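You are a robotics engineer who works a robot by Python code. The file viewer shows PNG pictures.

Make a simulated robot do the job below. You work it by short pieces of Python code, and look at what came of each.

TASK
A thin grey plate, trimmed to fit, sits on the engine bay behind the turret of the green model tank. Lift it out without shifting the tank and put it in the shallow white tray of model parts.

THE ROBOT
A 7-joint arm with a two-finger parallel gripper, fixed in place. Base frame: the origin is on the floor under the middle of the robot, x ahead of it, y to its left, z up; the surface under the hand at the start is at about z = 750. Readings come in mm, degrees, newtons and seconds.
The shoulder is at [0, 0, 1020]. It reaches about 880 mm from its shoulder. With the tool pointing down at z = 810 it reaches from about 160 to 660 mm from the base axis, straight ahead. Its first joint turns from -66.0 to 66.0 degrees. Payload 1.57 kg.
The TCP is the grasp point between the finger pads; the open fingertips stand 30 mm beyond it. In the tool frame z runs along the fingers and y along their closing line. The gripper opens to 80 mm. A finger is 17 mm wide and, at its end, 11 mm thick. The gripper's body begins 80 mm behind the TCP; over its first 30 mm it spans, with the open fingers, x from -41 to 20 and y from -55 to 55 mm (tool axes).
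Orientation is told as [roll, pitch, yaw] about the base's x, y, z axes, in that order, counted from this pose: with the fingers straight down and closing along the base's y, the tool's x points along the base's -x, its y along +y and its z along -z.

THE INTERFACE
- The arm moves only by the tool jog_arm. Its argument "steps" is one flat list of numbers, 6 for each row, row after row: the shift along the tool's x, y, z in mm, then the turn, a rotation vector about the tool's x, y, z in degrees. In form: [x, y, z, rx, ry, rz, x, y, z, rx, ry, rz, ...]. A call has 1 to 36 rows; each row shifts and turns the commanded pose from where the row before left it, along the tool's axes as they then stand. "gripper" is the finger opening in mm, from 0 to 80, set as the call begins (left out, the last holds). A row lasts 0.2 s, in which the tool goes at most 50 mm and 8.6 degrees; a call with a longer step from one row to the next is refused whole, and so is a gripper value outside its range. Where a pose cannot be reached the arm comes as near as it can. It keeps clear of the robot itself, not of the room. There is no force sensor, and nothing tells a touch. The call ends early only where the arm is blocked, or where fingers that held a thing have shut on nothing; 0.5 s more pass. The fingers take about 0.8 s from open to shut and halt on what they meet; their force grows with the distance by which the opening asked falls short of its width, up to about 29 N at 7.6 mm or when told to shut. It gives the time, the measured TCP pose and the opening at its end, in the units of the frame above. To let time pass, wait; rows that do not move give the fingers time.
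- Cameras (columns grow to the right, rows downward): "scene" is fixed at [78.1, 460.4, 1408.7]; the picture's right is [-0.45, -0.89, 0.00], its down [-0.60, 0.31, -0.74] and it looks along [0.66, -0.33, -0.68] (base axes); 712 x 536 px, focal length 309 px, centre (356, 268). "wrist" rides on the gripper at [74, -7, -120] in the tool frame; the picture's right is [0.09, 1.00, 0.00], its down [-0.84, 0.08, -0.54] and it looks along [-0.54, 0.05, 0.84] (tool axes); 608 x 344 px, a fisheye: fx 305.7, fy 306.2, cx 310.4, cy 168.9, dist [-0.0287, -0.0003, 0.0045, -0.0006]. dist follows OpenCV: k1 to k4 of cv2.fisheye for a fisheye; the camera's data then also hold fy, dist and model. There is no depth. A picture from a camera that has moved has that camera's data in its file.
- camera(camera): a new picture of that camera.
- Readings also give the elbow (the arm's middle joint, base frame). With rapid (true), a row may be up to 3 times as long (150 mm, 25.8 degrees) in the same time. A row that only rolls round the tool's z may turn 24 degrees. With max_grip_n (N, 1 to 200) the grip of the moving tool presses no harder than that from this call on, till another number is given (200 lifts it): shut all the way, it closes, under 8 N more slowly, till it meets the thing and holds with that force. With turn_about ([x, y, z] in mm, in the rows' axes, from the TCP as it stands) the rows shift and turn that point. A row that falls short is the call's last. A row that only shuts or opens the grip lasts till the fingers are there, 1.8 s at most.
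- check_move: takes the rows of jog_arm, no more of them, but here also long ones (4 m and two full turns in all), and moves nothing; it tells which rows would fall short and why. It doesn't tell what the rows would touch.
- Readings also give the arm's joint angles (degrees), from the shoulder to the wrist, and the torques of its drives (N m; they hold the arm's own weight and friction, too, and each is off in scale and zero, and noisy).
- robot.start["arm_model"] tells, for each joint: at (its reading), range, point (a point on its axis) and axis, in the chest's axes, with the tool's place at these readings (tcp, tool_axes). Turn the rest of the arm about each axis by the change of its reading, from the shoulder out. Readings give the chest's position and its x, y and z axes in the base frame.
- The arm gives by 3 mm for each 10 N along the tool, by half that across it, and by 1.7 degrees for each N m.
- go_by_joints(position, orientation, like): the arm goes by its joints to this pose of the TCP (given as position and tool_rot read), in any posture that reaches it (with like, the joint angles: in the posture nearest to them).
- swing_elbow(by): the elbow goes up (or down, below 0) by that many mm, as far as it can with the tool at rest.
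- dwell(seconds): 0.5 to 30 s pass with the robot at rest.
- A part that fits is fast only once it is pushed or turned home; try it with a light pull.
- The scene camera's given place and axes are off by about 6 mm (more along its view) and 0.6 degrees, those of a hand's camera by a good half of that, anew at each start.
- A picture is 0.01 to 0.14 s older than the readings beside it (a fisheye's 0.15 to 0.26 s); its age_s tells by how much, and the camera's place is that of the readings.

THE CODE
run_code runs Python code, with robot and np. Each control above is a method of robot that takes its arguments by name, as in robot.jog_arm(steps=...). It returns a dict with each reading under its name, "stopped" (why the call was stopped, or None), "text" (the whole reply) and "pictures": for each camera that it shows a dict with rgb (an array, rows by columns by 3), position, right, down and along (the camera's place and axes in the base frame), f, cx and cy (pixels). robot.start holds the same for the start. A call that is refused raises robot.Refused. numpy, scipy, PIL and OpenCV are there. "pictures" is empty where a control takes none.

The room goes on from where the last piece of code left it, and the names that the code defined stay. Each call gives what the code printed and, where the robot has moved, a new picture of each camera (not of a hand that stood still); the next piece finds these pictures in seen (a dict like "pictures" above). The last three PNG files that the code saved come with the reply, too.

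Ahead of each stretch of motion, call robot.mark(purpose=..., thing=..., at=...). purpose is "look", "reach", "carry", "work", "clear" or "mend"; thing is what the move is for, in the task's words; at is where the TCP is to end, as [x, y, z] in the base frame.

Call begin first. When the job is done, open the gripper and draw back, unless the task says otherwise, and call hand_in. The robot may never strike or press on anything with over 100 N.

Request:
begin()

```text
The code runs in /workdir/runs/start0.
t: 0.0
position: [320.5, 147.0, 1046.1]
tool_rot: [0.0, 0.0, 0.0]
finger_gap: 80.0
joint angles: [-24.6, 1.6, 13.9, 101.9, 0.0, 62.6, 24.6]
joint torques: [-0.12, -6.88, -6.66, -4.6, -0.03, 0.03, 0.0]
elbow: [73.9, 36.3, 1376.5]
chest position: [-0.8, -0.4, 1019.0]
chest axes: [[1.0, 0.0, 0.0], [0.0, 1.0, 0.0], [0.0, 0.0, 1.0]]
at 0 s; pictures: scene, wrist
```

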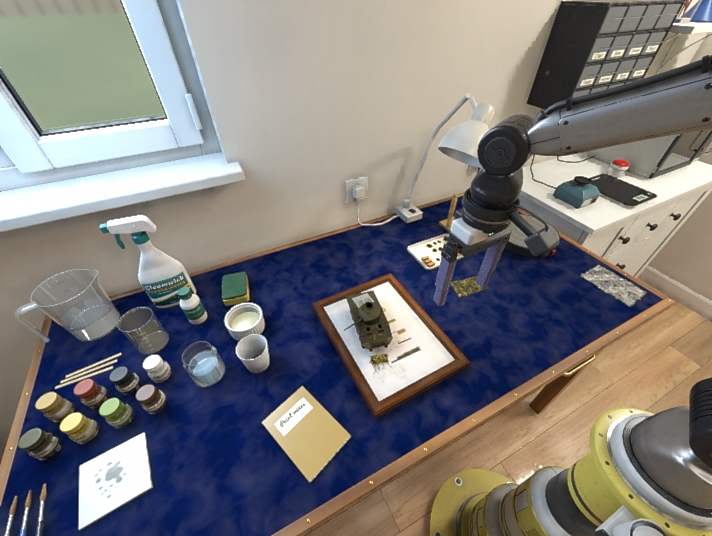

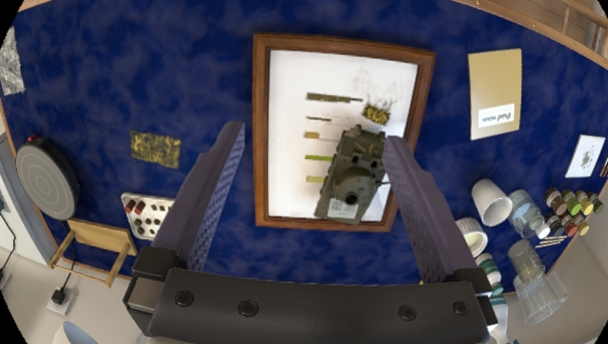

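```python
from PIL import Image
import cv2
print(robot.start.keys())
P=robot.start['pictures']
for k,v in P.items():
    print(k,{a:b for a,b in v.items() if a!='rgb'})
print(robot.start['arm_model'])
def crop(p,box,s,name):
    im=Image.fromarray(p['rgb']).crop(box)
    im=im.resize((im.width*s,im.height*s),Image.BICUBIC); im.save(name)
crop(P['scene'],(300,220,500,420),5,'a.png')
crop(P['wrist'],(280,80,430,240),6,'b.png')
```

```text
dict_keys(['stopped', 'text', 't', 'position', 'tool_rot', 'finger_gap', 'joint angles', 'joint torques', 'elbow', 'chest position', 'chest axes', 'pictures', 'arm_model'])
scene {'position': array([  78.1,  460.4, 1408.7]), 'right': array([-0.4519, -0.8921,  0.    ]), 'down': array([-0.6026,  0.3053, -0.7373]), 'along': array([ 0.6577, -0.3332, -0.6756]), 'f': 308.8, 'cx': 356.0, 'cy': 268.0, 'age_s': 0.043}
wrist {'position': array([ 247.4,  138.9, 1166. ]), 'right': array([-9.240e-02,  9.957e-01, -5.000e-04]), 'down': array([0.8362, 0.0778, 0.5429]), 'along': array([ 0.5406,  0.0498, -0.8398]), 'f': 305.7, 'cx': 310.4, 'cy': 168.9, 'fy': 306.2, 'dist': array([-0.0287, -0.0003,  0.0045, -0.0006]), 'model': 'fisheye', 'age_s': 0.21}
{'at': [-24.56, 1.63, 13.89, 101.89, 0.0, 62.59, 24.56], 'range': [[-64.0, 64.0], [-84.0, 118.0], [-26.0, 95.0], [2.0, 147.0], [-164.0, 164.0], [-115.0, 115.0], [-172.0, 172.0]], 'point': [[0.0, 0.0, -118.0], [0.0, 0.0, 0.0], [4.8, 2.2, 184.7], [74.9, 34.2, 355.1], [161.9, 74.0, 337.8], [321.3, 146.9, 246.9], [321.3, 146.8, 180.9]], 'axis': [[0.0, 0.0, -1.0], [-0.4156, 0.9095, 0.0], [-0.4156, 0.9095, 0.0], [-0.4156, 0.9095, 0.0], [0.8074, 0.369, -0.4604], [-0.4157, 0.9095, 0.0], [0.0, -0.0001, -1.0]], 'slides': [False, False, False, False, False, False, False], 'tcp': [321.3, 146.8, 25.9], 'tool_axes': [[-1.0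, -0.0001, 0.0], [-0.0001, 1.0, -0.0001], [0.0, -0.0001, -1.0]]}
at 0 s; pictures: a.png, b.png
```

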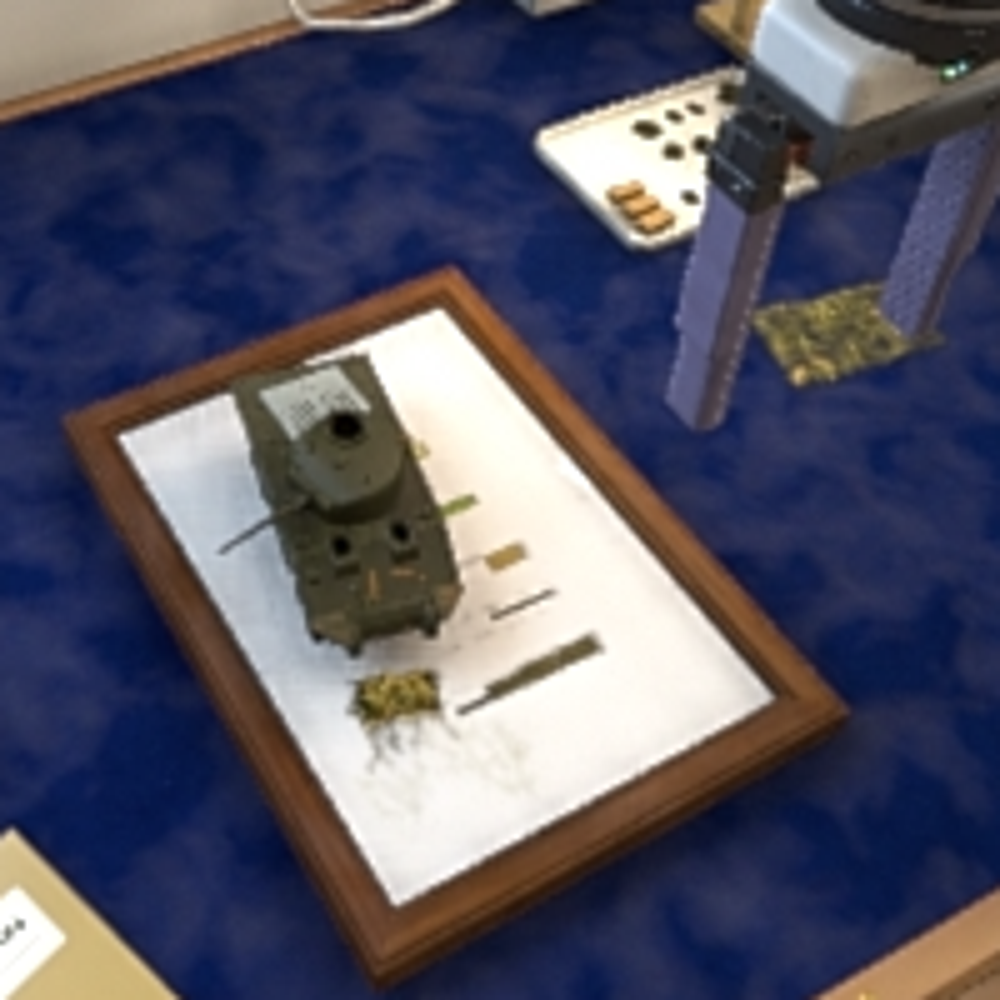

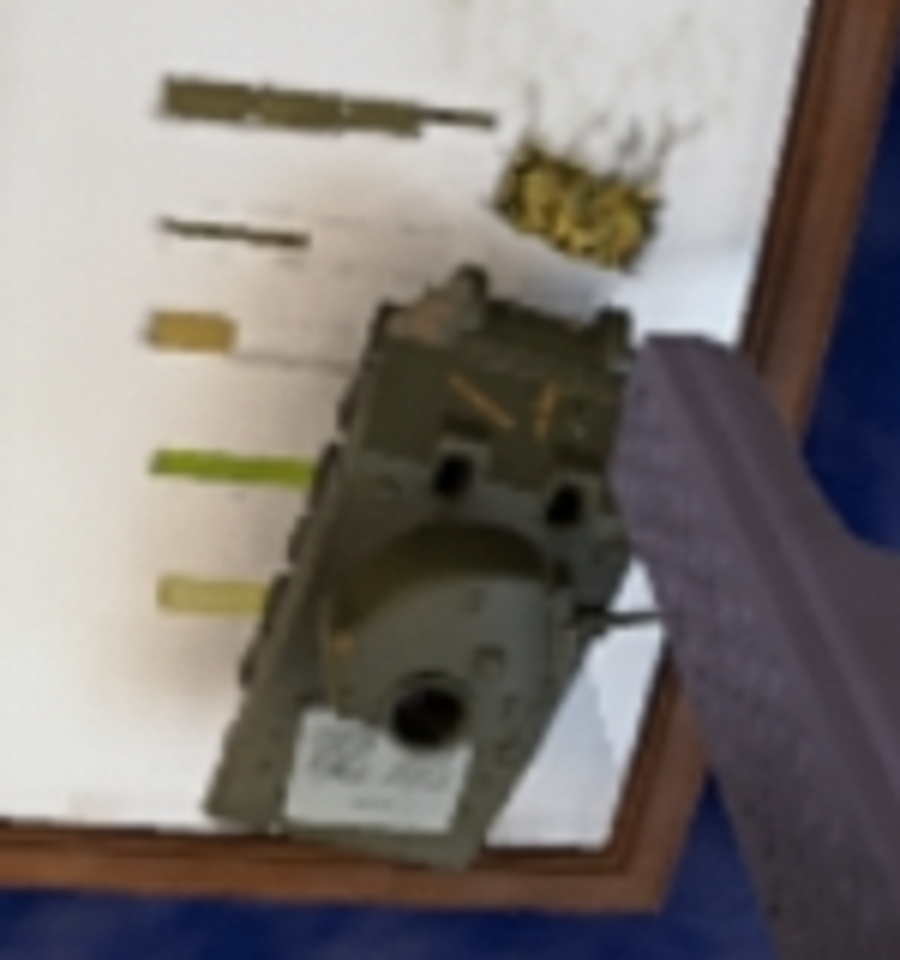

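```python
from scipy.spatial.transform import Rotation as Rot
def ray(p,u,v):
    if p.get('model')=='fisheye':
        K=np.array([[p['f'],0,p['cx']],[0,p['fy'],p['cy']],[0,0,1.]])
        x,y=cv2.fisheye.undistortPoints(np.array([[[u,v]]],float),K,np.array(p['dist'],float))[0,0]
    else:
        x=(u-p['cx'])/p['f'];y=(v-p['cy'])/p['f']
    d=p['along']+x*p['right']+y*p['down']
    return np.array(p['position'],float),d/np.linalg.norm(d)
def onz(p,u,v,z):
    o,d=ray(p,u,v);return o+d*(z-o[2])/d[2]
def proj(p,X):
    X=np.atleast_2d(X)-p['position']
    c=np.stack([X@p['right'],X@p['down'],X@p['along']],1)
    if p.get('model')=='fisheye':
        r=np.hypot(c[:,0],c[:,1]);th=np.arctan2(r,c[:,2]);k=p['dist']
        td=th*(1+k[0]*th**2+k[1]*th**4+k[2]*th**6+k[3]*th**8)
        return np.stack([p['cx']+p['f']*td*c[:,0]/r,p['cy']+p['fy']*td*c[:,1]/r],1)
    return np.stack([p['cx']+p['f']*c[:,0]/c[:,2],p['cy']+p['f']*c[:,1]/c[:,2]],1)
def tri(*obs):
    A=np.zeros((3,3));b=np.zeros(3);R=[]
    for p,u,v in obs:
        o,d=ray(p,u,v);M=np.eye(3)-np.outer(d,d);A+=M;b+=M@o;R.append((o,M))
    X=np.linalg.solve(A,b)
    return X.round(1),[round(float(np.linalg.norm(M@(X-o))),1) for o,M in R]
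S0=P['scene'];W0=P['wrist']
s=lambda x,y:(S0,300+x/5-.5,220+y/5-.5)
w=lambda x,y:(W0,280+x/6-.5,80+y/6-.5)
print('plate rear -y',tri(s(337,364),w(287,820)))
print('plate rear +y',tri(s(260,390),w(452,832)))
print('cupola',tri(s(345,425),w(425,712)))
print('hull rear -y',tri(s(366,354),w(207,812)))
print('hull rear +y',tri(s(232,380),w(470,868)))
print('hatch',tri(s(400,531),w(452,476)),tri(s(341,546),w(565,504)))
print('paper corner',tri(s(118,434),w(608,848)))
print('frame corner',tri(s(66,418),w(663,910)))
print('frame corner',tri(s(848,712),(W0,254,33)))
print('frame corner',tri(s(378,985),(W0,436,54)))
print('frame corner',tri(s(452,266),(W0,256,226)))
for q in [(535,140),(635,248),(815,185),(745,68)]: print(onz(*s(*q),760))
crop(W0,(100,170,200,260),8,'b.png')
crop(S0,(380,190,500,310),8,'a.png')
```

```text
plate rear -y (array([546.5, 191.5, 828.5]), [1.2, 1.2])
plate rear +y (array([549.5, 233.9, 826.6]), [1.6, 1.6])
cupola (array([495.2, 215.4, 847.2]), [0.9, 0.9])
hull rear -y (array([550.5, 172.1, 823. ]), [1.2, 1.2])
hull rear +y (array([565.3, 242.1, 822.6]), [1.6, 1.6])
hatch (array([443.2, 214.8, 828.3]), [0.6, 0.6]) (array([449.8, 242.1, 825.4]), [0.4, 0.4])
paper corner (array([596.3, 295.7, 776.9]), [1.3, 1.3])
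frame corner (array([615.9, 317.4, 781.6]), [0.9, 0.9])
frame corner (array([295. ,  72.7, 790.5]), [5.0, 5.0])
frame corner (array([294.1, 312.6, 772.9]), [6.1, 6.1])
frame corner (array([612.5,  79.3, 793.5]), [1.5, 1.5])
[723.84825867 -56.52636514 760.        ]
[606.43541025 -52.05656881 760.        ]
[ 602.83972966 -192.4014214   760.        ]
[ 724.79332129 -235.02249315  760.        ]
at 0 s; pictures: b.png, a.png
```

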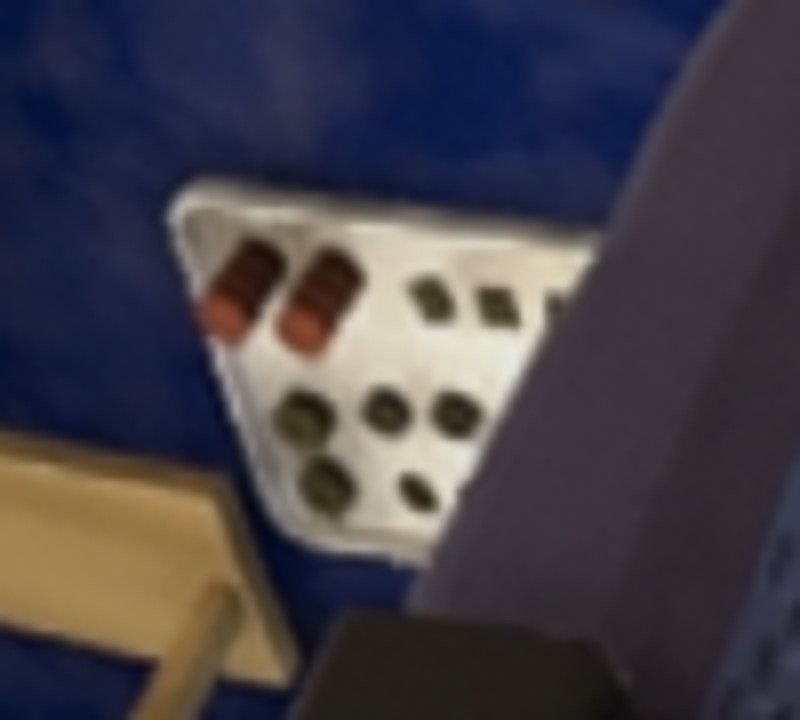

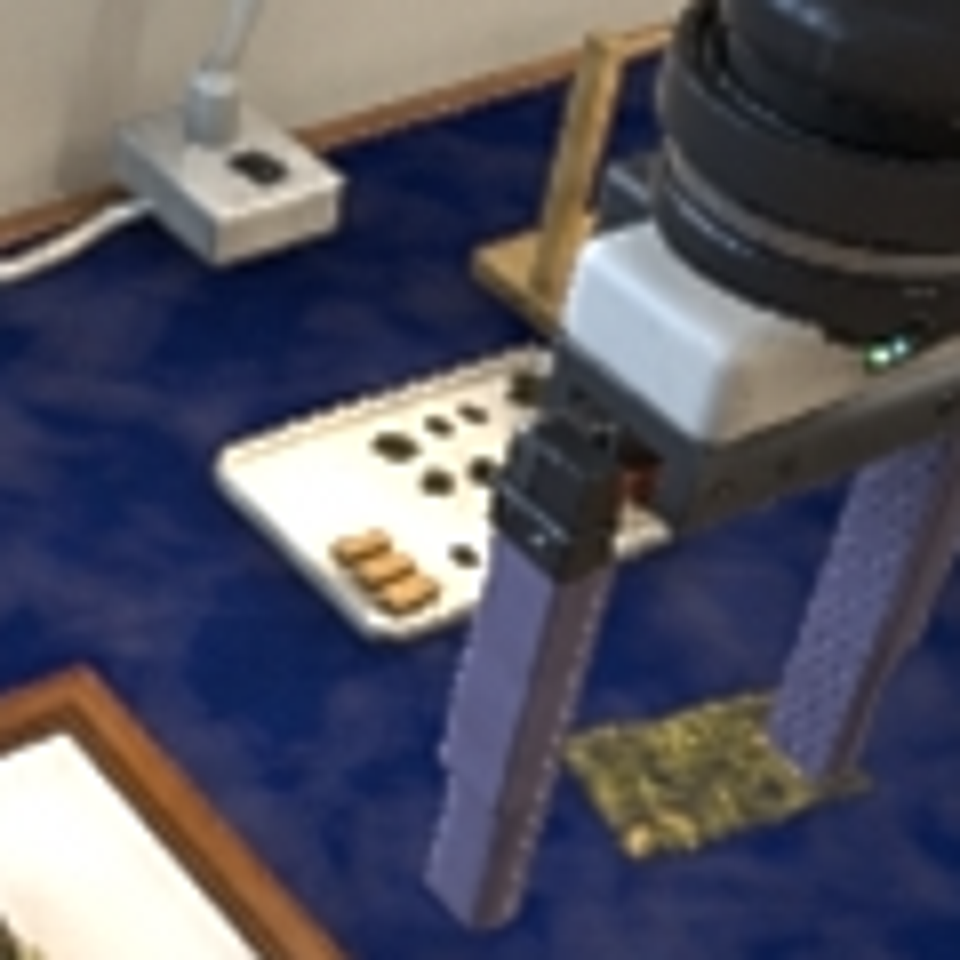

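```python
def avg(cam,n=8):
    ps=[robot.camera(camera=cam)['pictures'][cam] for i in range(n)]
    p=dict(ps[-1]);p['f32']=np.mean([q['rgb'].astype(float) for q in ps],0);p['rgb']=p['f32'].round().astype(np.uint8);return p
S0=avg('scene');W0=avg('wrist')
def crop(p,box,s,name,g=1.0):
    a=(255*(p['rgb']/255.)**g).astype(np.uint8)
    im=Image.fromarray(a).crop(box)
    im=im.resize((im.width*s,im.height*s),Image.LANCZOS); im.save(name)
def ortho(p,c,z,half,res,name=None,g=1.0,yaw=0):
    n=int(2*half*res);a=(np.arange(n)+.5)/res-half
    V,U=np.meshgrid(a,a,indexing='ij') # down=+x, right=+y
    cs,sn=np.cos(np.radians(yaw)),np.sin(np.radians(yaw))
    X=np.stack([c[0]+V*cs-U*sn,c[1]+V*sn+U*cs,np.full_like(U,z)],-1).reshape(-1,3)
    uv=proj(p,X).reshape(n,n,2).astype(np.float32)
    im=cv2.remap(p['rgb'],uv[...,0],uv[...,1],cv2.INTER_CUBIC)
    im=(255*(im/255.)**g).astype(np.uint8)
    if name: Image.fromarray(im).save(name)
    return im
crop(S0,(340,280,400,340),16,'a.png',.8)
crop(W0,(310,175,370,230),16,'b.png',.8)
Image.fromarray(np.hstack([ortho(S0,(490,215),827,100,4,g=.7),ortho(W0,(490,215),827,100,4,g=.7)])).save('c.png')
```

```text
at 0 s; pictures: a.png, b.png, c.png
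```

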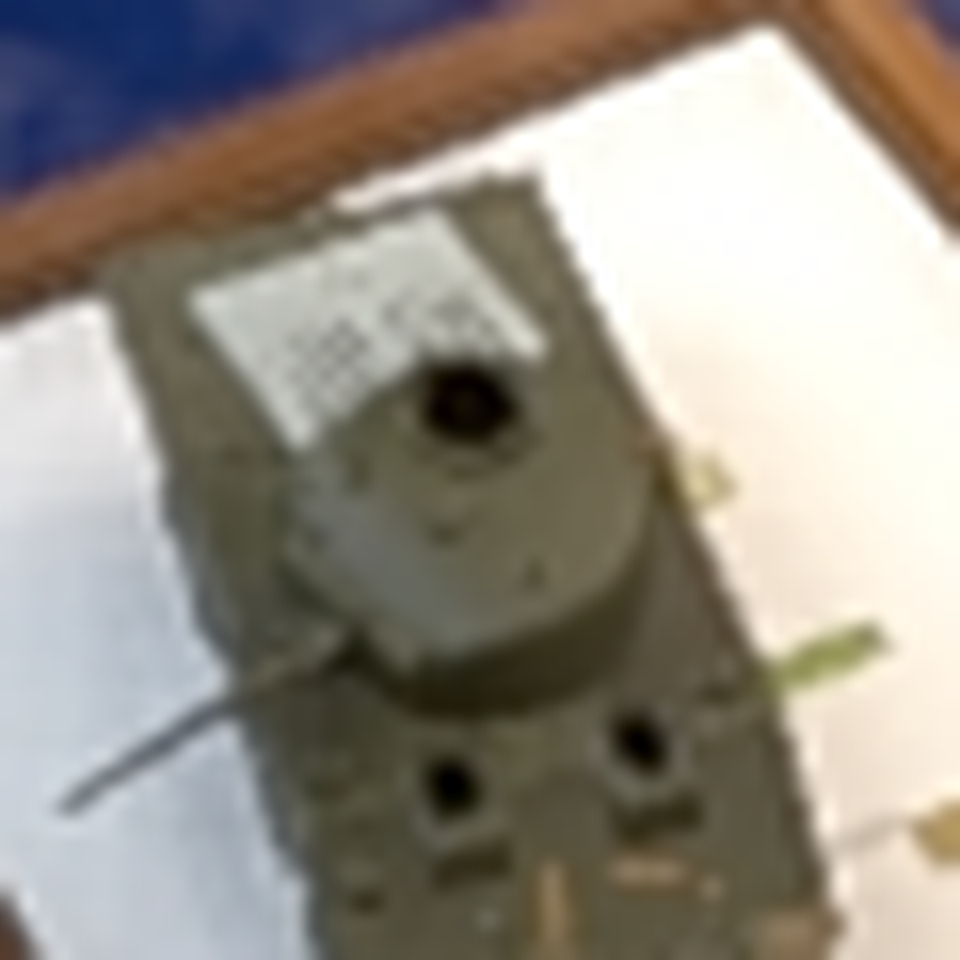

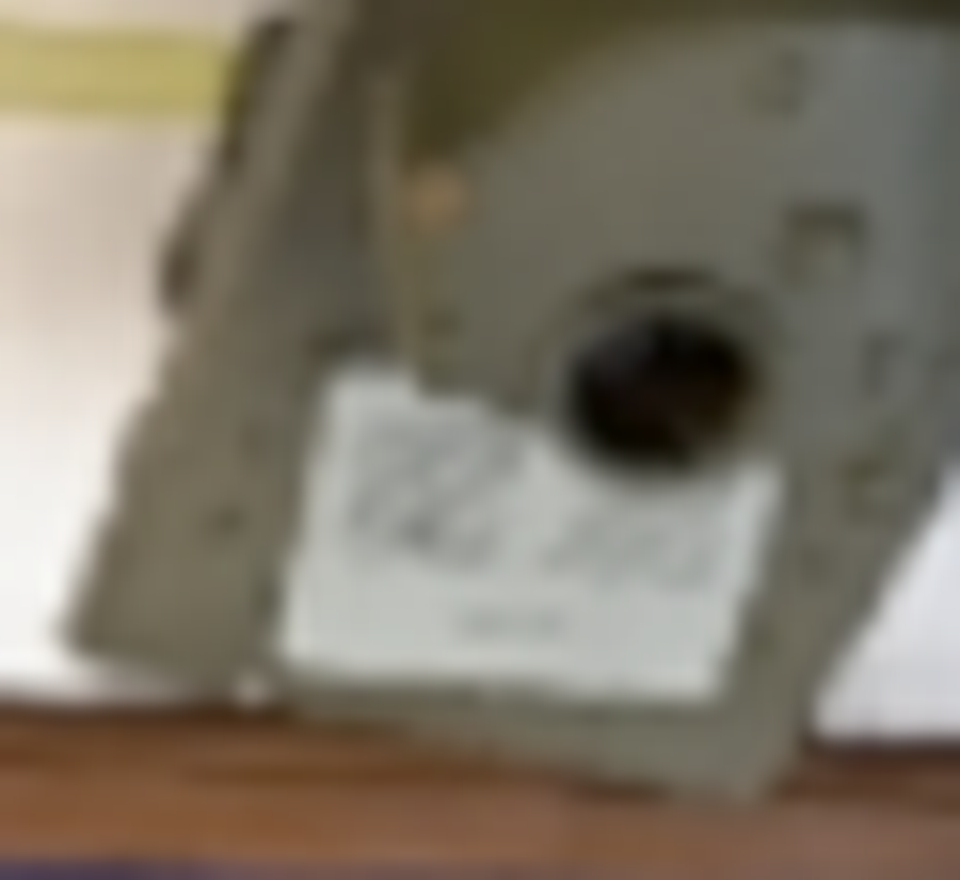

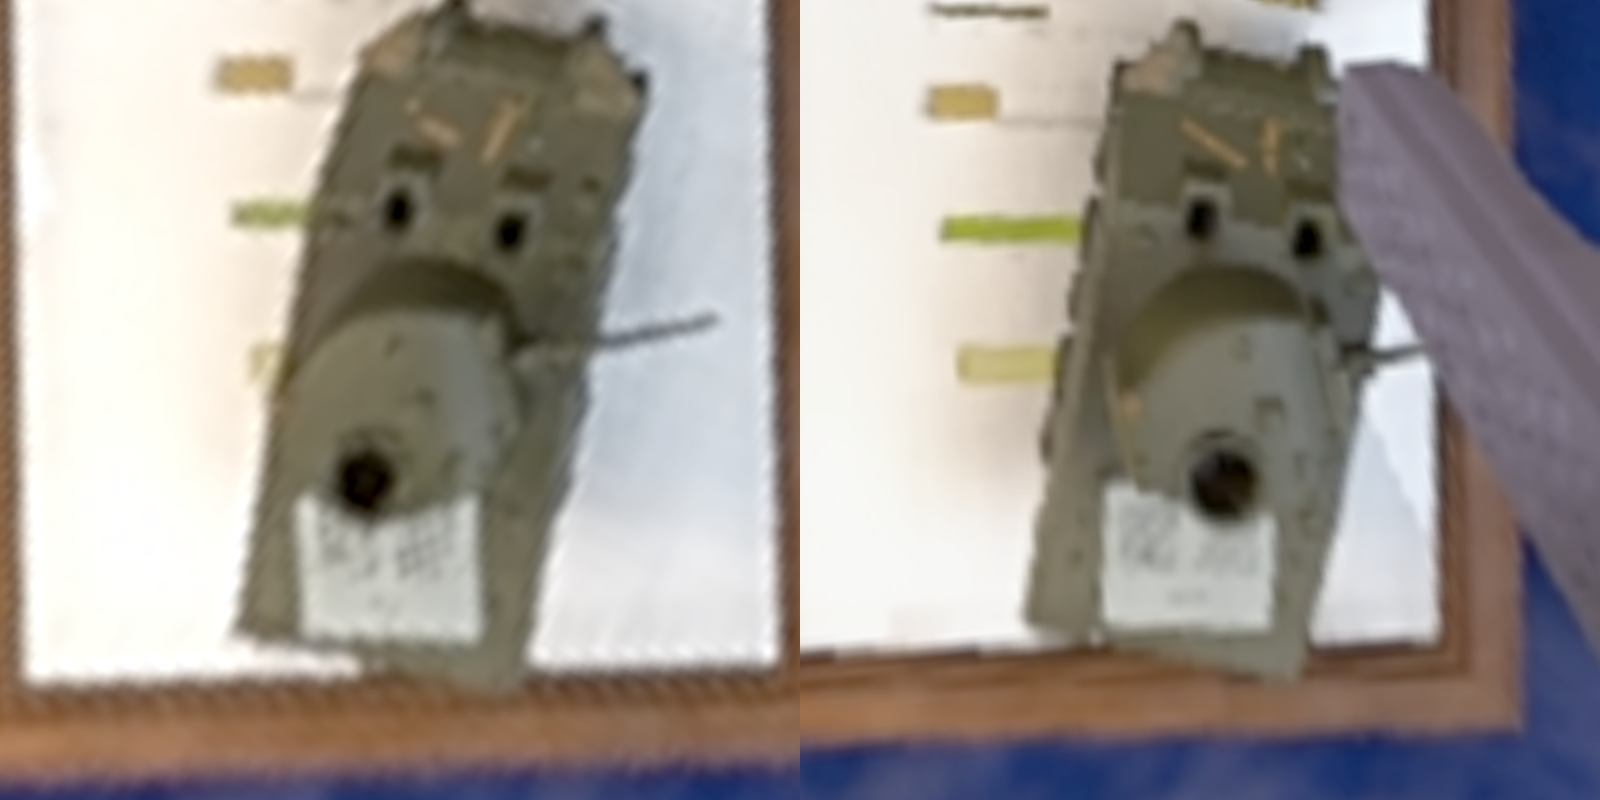

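```python
R0=np.diag([-1.,1,-1])
def Rof(rpy): return Rot.from_euler('xyz',rpy,degrees=True).as_matrix()@R0
cmd={'p':np.array(robot.start['position'],float),'R':Rof(robot.start['tool_rot'])}
def rows_for(poses):
    p,R=cmd['p'].copy(),cmd['R'].copy();out=[]
    for q,Q in poses:
        out+=list(R.T@(q-p))+list(Rot.from_matrix(R.T@Q).as_rotvec(degrees=True));p,R=q,Q
    return [float(x) for x in out]
def path(pts,rpy=None,n=10):
    # bezier through control pts with smooth timing
    from math import comb
    C=[cmd['p']]+[np.array(q,float) for q in pts];m=len(C)-1
    Q=cmd['R'] if rpy is None else Rof(rpy)
    rv=Rot.from_matrix(cmd['R'].T@Q).as_rotvec()
    T=np.linspace(0,1,400);B=sum(np.outer(comb(m,i)*T**i*(1-T)**(m-i),C[i]) for i in range(m+1))
    L=np.r_[0,np.cumsum(np.linalg.norm(np.diff(B,axis=0),axis=1))]+T*1e-6
    out=[]
    for k in range(1,n+1):
        t=k/n;a=t*t*(3-2*t)
        out.append((np.array([np.interp(a*L[-1],L,B[:,j]) for j in range(3)]),cmd['R']@Rot.from_rotvec(rv*a).as_matrix()))
    return out
def run(poses,**kw):
    r=robot.jog_arm(steps=rows_for(poses),**kw)
    cmd['p'],cmd['R']=poses[-1][0].copy(),poses[-1][1].copy()
    print(r['text']);print('cmd',cmd['p'].round(2));return r
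ps=path([(490,205,1040),(520,212,935)],[0,0,0],11)
print(robot.check_move(steps=rows_for(ps))['text'])
robot.mark(purpose='reach',thing='thin grey plate',at=[520,212,935])
r=run(ps,gripper=60)
W1=avg('wrist');S1=avg('scene')
crop(W1,(230,70,420,230),6,'a.png',.8)
crop(S1,(380,190,520,310),8,'b.png')
```

```text
every row is in reach
t: 2.7
position: [521.9, 210.6, 933.6]
tool_rot: [0.0, 0.0, 0.0]
finger_gap: 59.9
joint angles: [-22.0, 42.0, 9.7, 62.8, 0.0, 65.5, 22.0]
joint torques: [0.04, -13.83, -9.43, -4.73, -0.04, 0.07, -0.01]
elbow: [265.6, 109.5, 1249.6]
joints allow a turn about the tool's z of: [150.0, -190.0]
chest position: [-0.8, -0.4, 1019.0]
chest axes: [[1.0, 0.0, 0.0], [0.0, 1.0, 0.0], [0.0, 0.0, 1.0]]
cmd [520. 212. 935.]
at 3 s; pictures: scene, wrist, a.png, b.png
```

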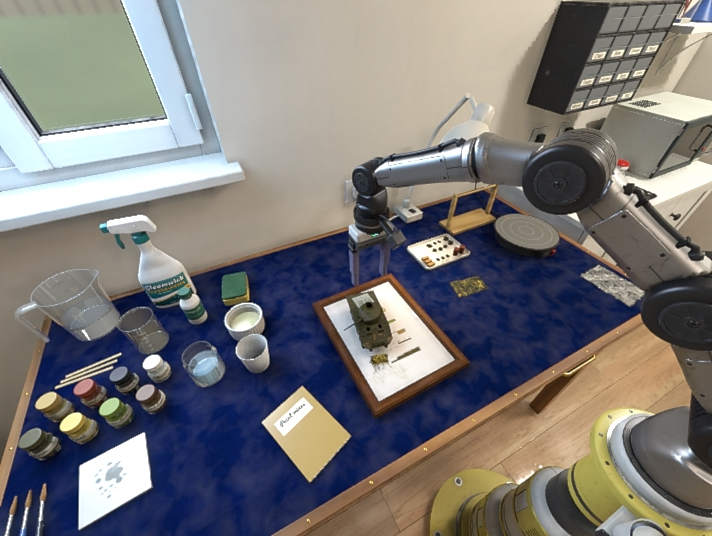

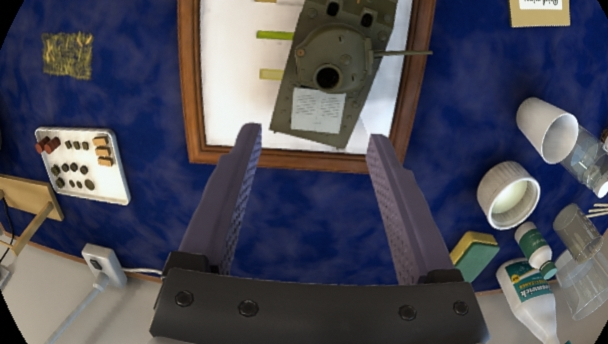

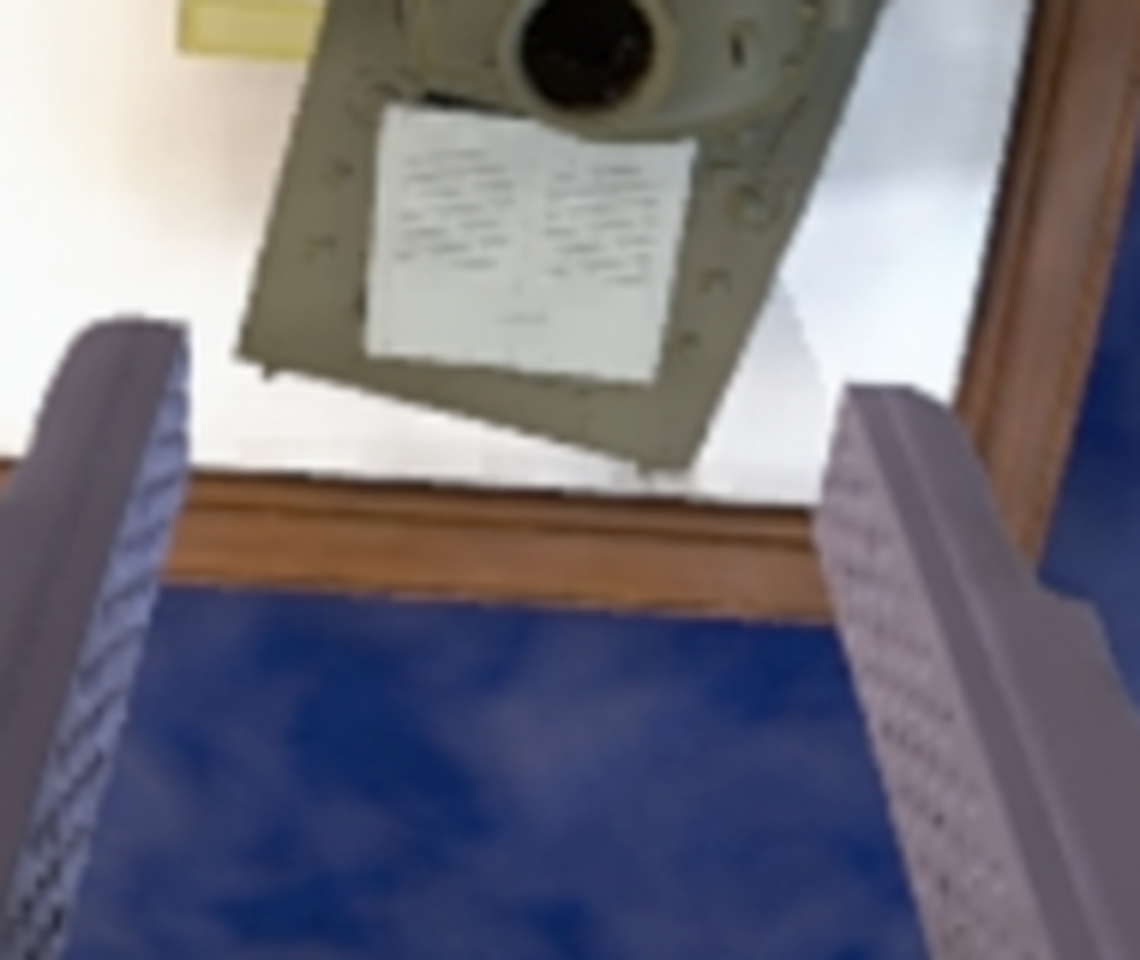

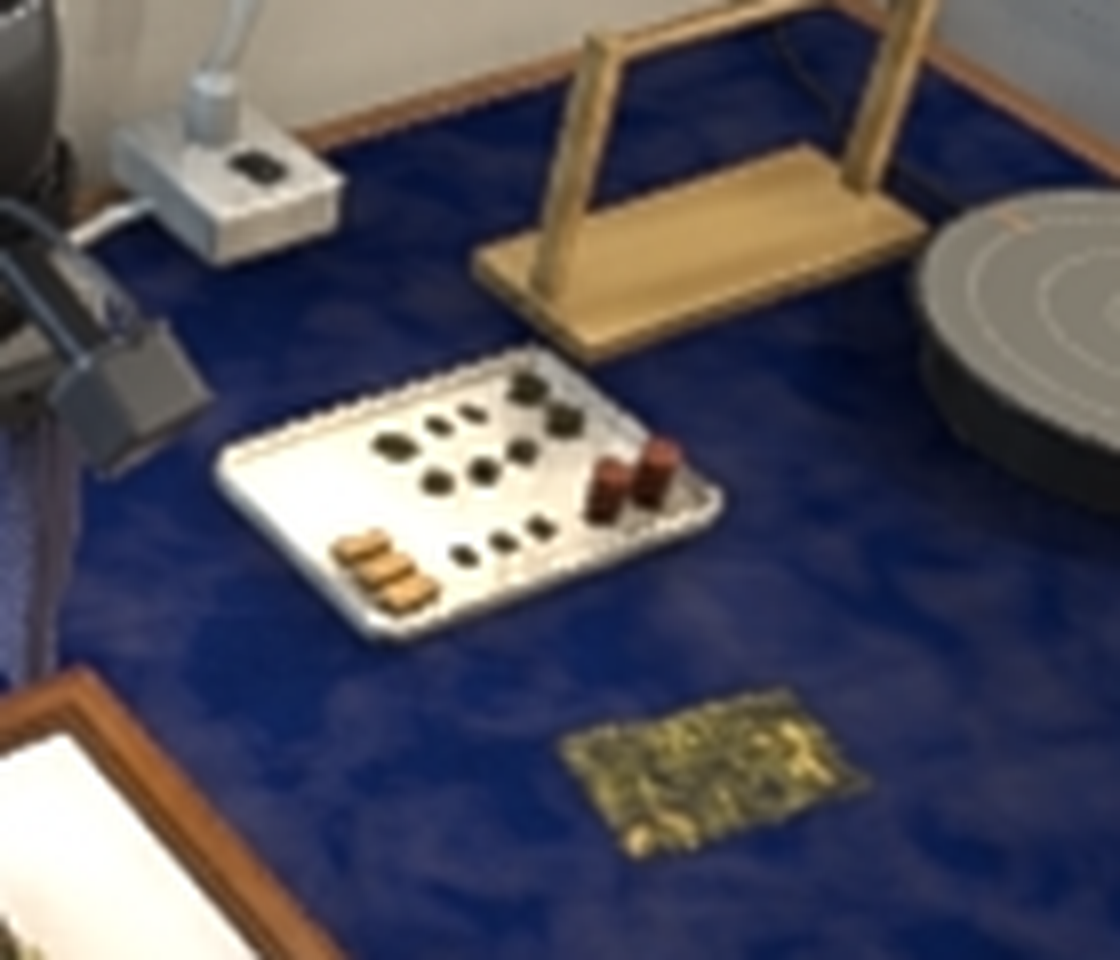

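```python
print({a:b for a,b in W1.items() if a not in('rgb','f32')})
W1=avg('wrist',16)
crop(W1,(265,65,375,155),10,'a.png',.8)
crop(W1,(260,0,440,160),6,'b.png',.7)
for i in range(4): print(robot.camera(camera='wrist')['text'])
```

```text
{'position': array([ 448.7,  203.5, 1053. ]), 'right': array([-9.150e-02,  9.958e-01,  6.000e-04]), 'down': array([0.8376, 0.0767, 0.5408]), 'along': array([ 0.5385,  0.0499, -0.8411]), 'f': 305.7, 'cx': 310.4, 'cy': 168.9, 'fy': 306.2, 'dist': array([-0.0287, -0.0003,  0.0045, -0.0006]), 'model': 'fisheye', 'age_s': 0.223}
taken
taken
taken
taken
at 3 s; pictures: a.png, b.png
```

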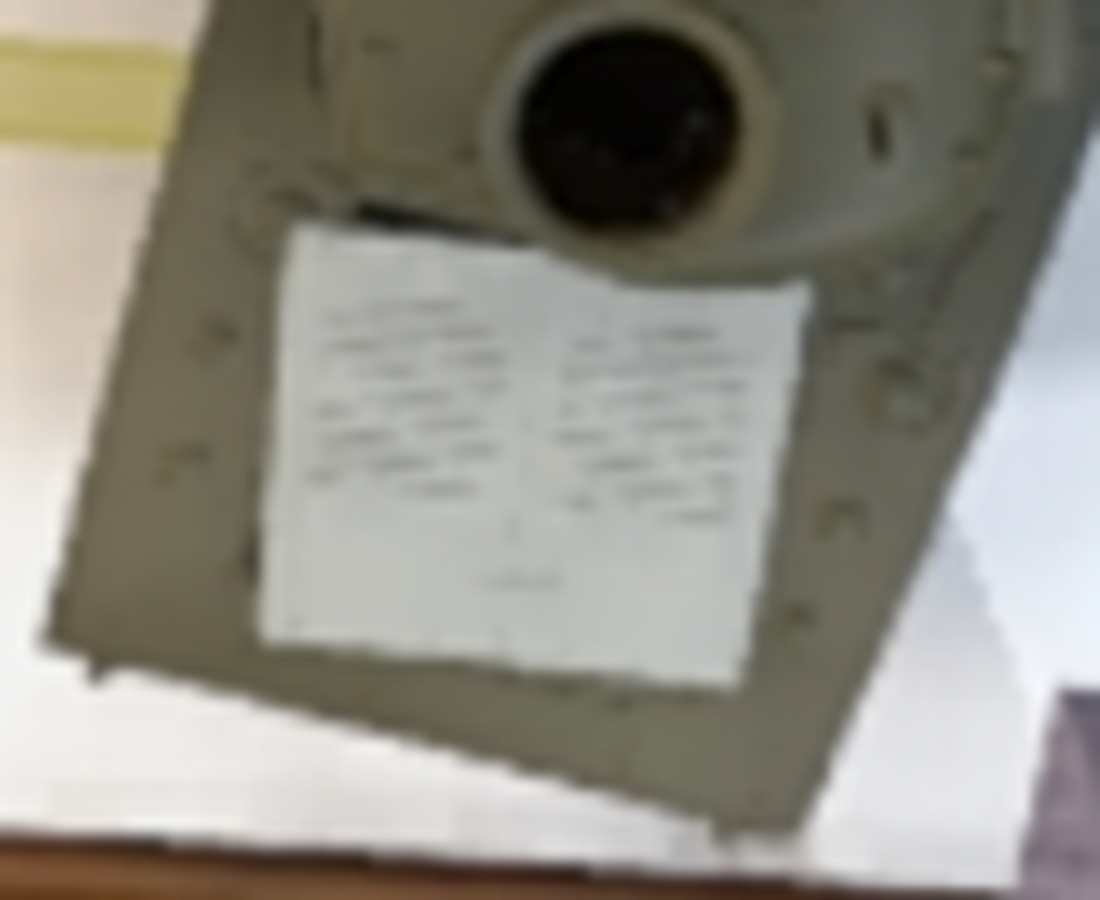

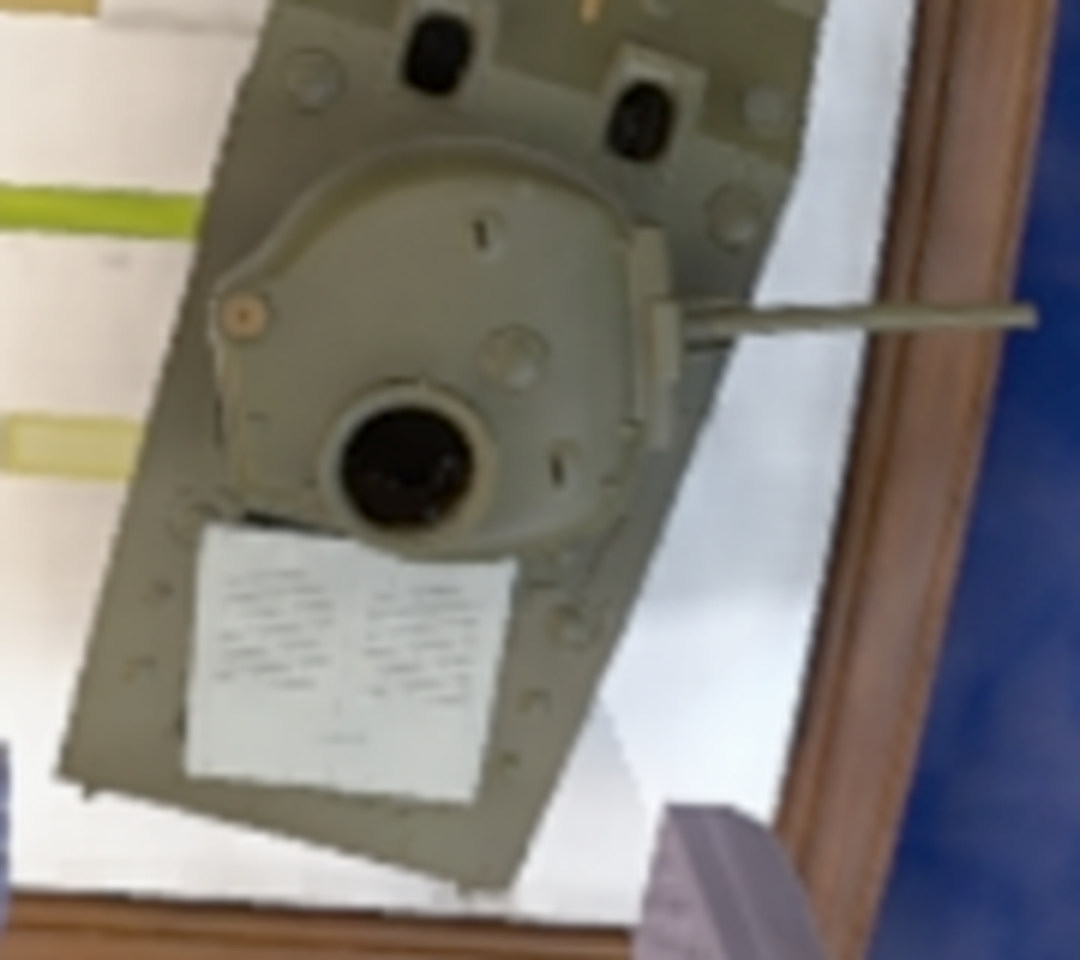

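```python
w1=lambda x,y:(W1,265+x/10-.5,65+y/10-.5)
w1b=lambda x,y:(W1,260+x/6-.5,0+y/6-.5)
w0=lambda x,y:(W0,310+x/16-.5,175+y/16-.5)
s0=lambda x,y:(S0,340+x/16-.5,280+y/16-.5)
F={'pl_n-':[w1(290,222),w0(330,372),s0(548,352)],
'pl_f-':[w1(258,641),w0(277,660),s0(436,208)],
'pl_f+':[w1(738,688),w0(716,698),s0(185,295)],
'h_f-':[w1(42,642),w0(58,640),s0(538,168)],
'h_f+':[w1(795,835),w0(770,800),s0(95,262)],
'cup':[w1(630,130),w0(662,392),s0(468,402)],
'hat-':[w1b(437,52),w(452,476),s0(640,742)],
'hat+':[w1b(641,121),w(565,504),s0(452,785)],
}
for k,v in F.items(): print(k,tri(*v[:2]),tri(*v))
for q in [(290,222),(258,641),(738,688),(812,285)]: print(onz(*w1(*q),824).round(1))
ortho(W1,(528,212),824,50,10,'c.png',.8)
a=Image.new('RGB',(1280,1280))
for i,(p,b) in enumerate([(W0,(215,112,255,152)),(W0,(372,126,412,166)),(W1,(232,112,272,152)),(W1,(357,126,397,166))]):
    a.paste(Image.fromarray(p['rgb']).crop(b).resize((640,640),Image.LANCZOS),(640*(i%2),640*(i//2)))
a.save('a.png')
for p,tcp,g in [(W0,robot.start['position'],80),(W1,r['position'],59.9)]:
    print(proj(p,np.array(tcp)+np.array([[-8.5,-g/2,-30],[8.5,-g/2,-30],[-8.5,g/2,-30],[8.5,g/2,-30]])).round(1))
```

```text
pl_n- (array([527.1, 195.5, 806. ]), [1.1, 1.1]) (array([517.3, 192.6, 823.8]), [5.7, 2.8, 4.1])
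pl_f- (array([569.5, 195.6, 799.3]), [0.6, 0.6]) (array([553.7, 192.6, 822.4]), [5.9, 3.2, 3.9])
pl_f+ (array([568.3, 239.8, 802.7]), [0.4, 0.4]) (array([555.8, 235. , 821.1]), [4.0, 2.7, 2.2])
h_f- (array([575.2, 174.5, 791.6]), [1.0, 1.0]) (array([557.1, 172.7, 818.2]), [7.2, 3.6, 4.9])
h_f+ (array([583.8, 248.1, 800.9]), [0.1, 0.1]) (array([571.1, 243.2, 818.3]), [3.4, 2.5, 1.8])
cup (array([510.2, 221.6, 827.8]), [0.7, 0.7]) (array([500.9, 217.1, 843.7]), [5.9, 2.3, 4.7])
hat- (array([457.5, 221. , 804.7]), [0.7, 0.7]) (array([451.9, 216.3, 818. ]), [6.6, 2.0, 6.4])
hat+ (array([463.3, 249.4, 803.5]), [0.5, 0.5]) (array([457.4, 243.6, 817.7]), [6.1, 2.5, 5.5])
[521.  197.1 824. ]
[557.4 196.9 824. ]
[558.1 237.1 824. ]
[522.2 238.3 824. ]
[[240.4 113.3]
 [240.8 141.1]
 [386.7 125.9]
 [380.6 152.5]]
[[256.5 115.6]
 [256.2 143.6]
 [367.4 125. ]
 [362.1 152.1]]
at 3 s; pictures: c.png, a.png
```

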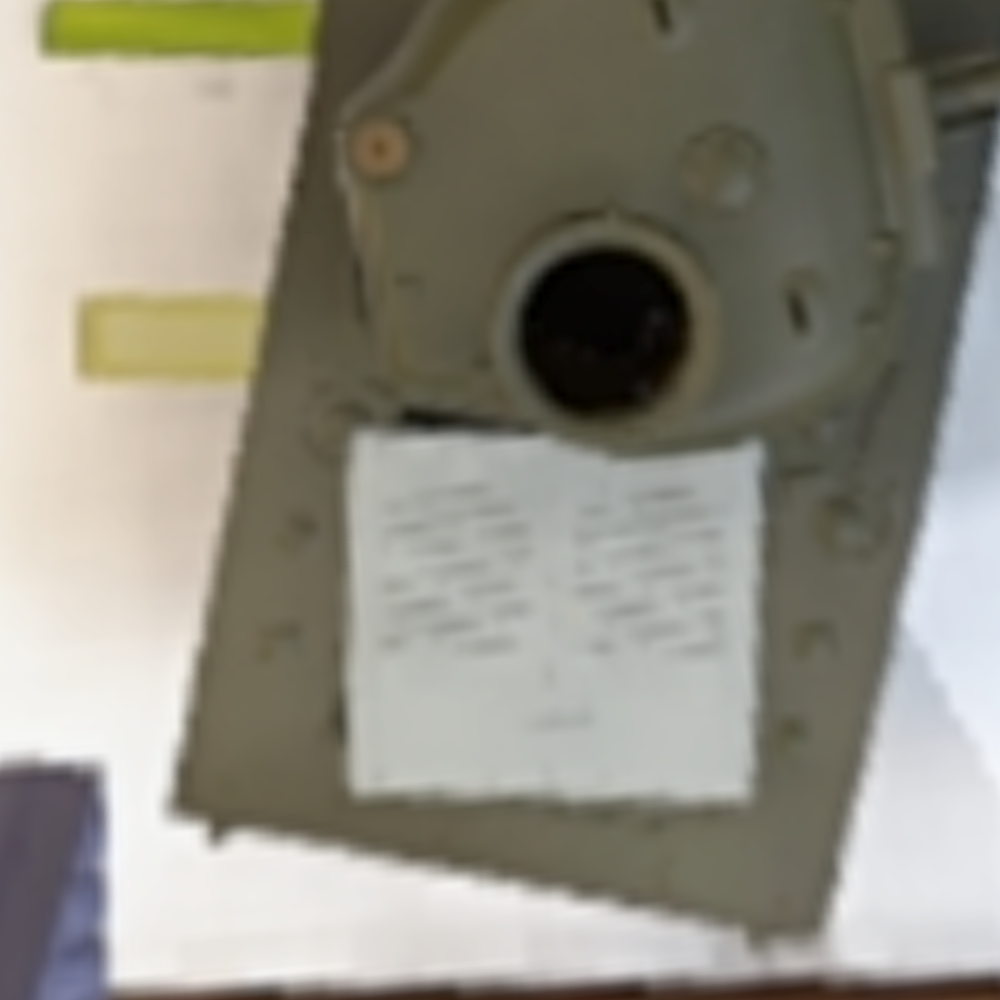

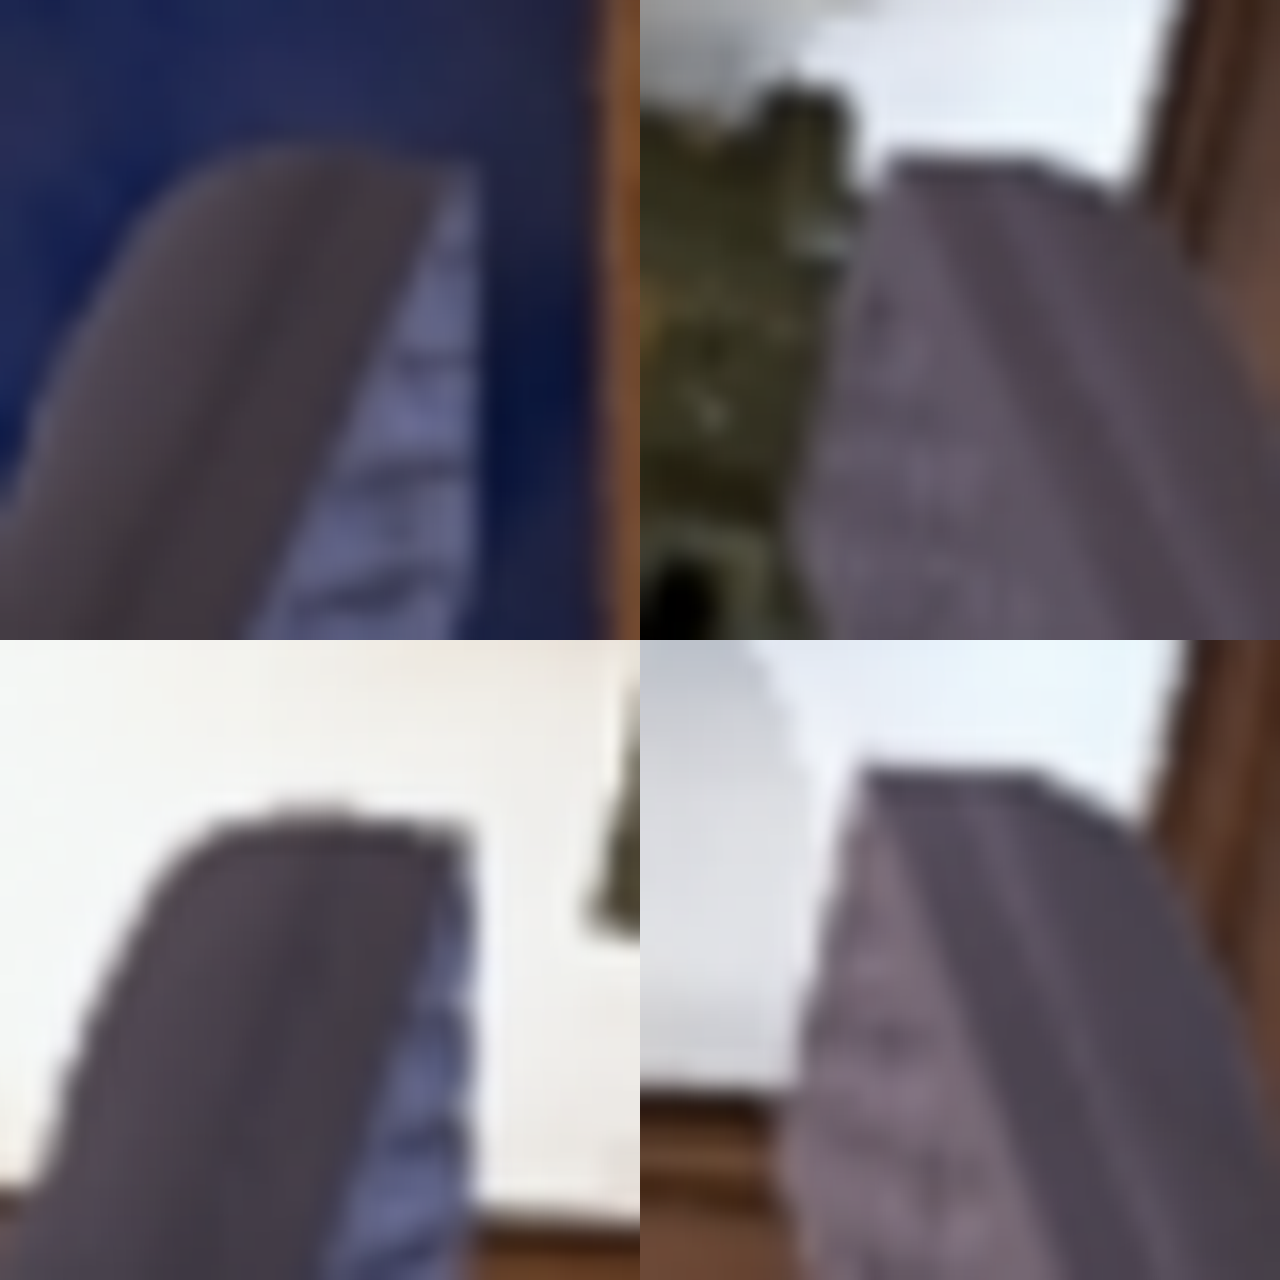

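```python
crop(W0,(0,0,608,344),3,'a.png',.8)
crop(W1,(0,0,608,344),3,'b.png',.8)
crop(S1,(160,170,680,500),3,'c.png',.8)
```

```text
at 3 s; pictures: a.png, b.png, c.png
```

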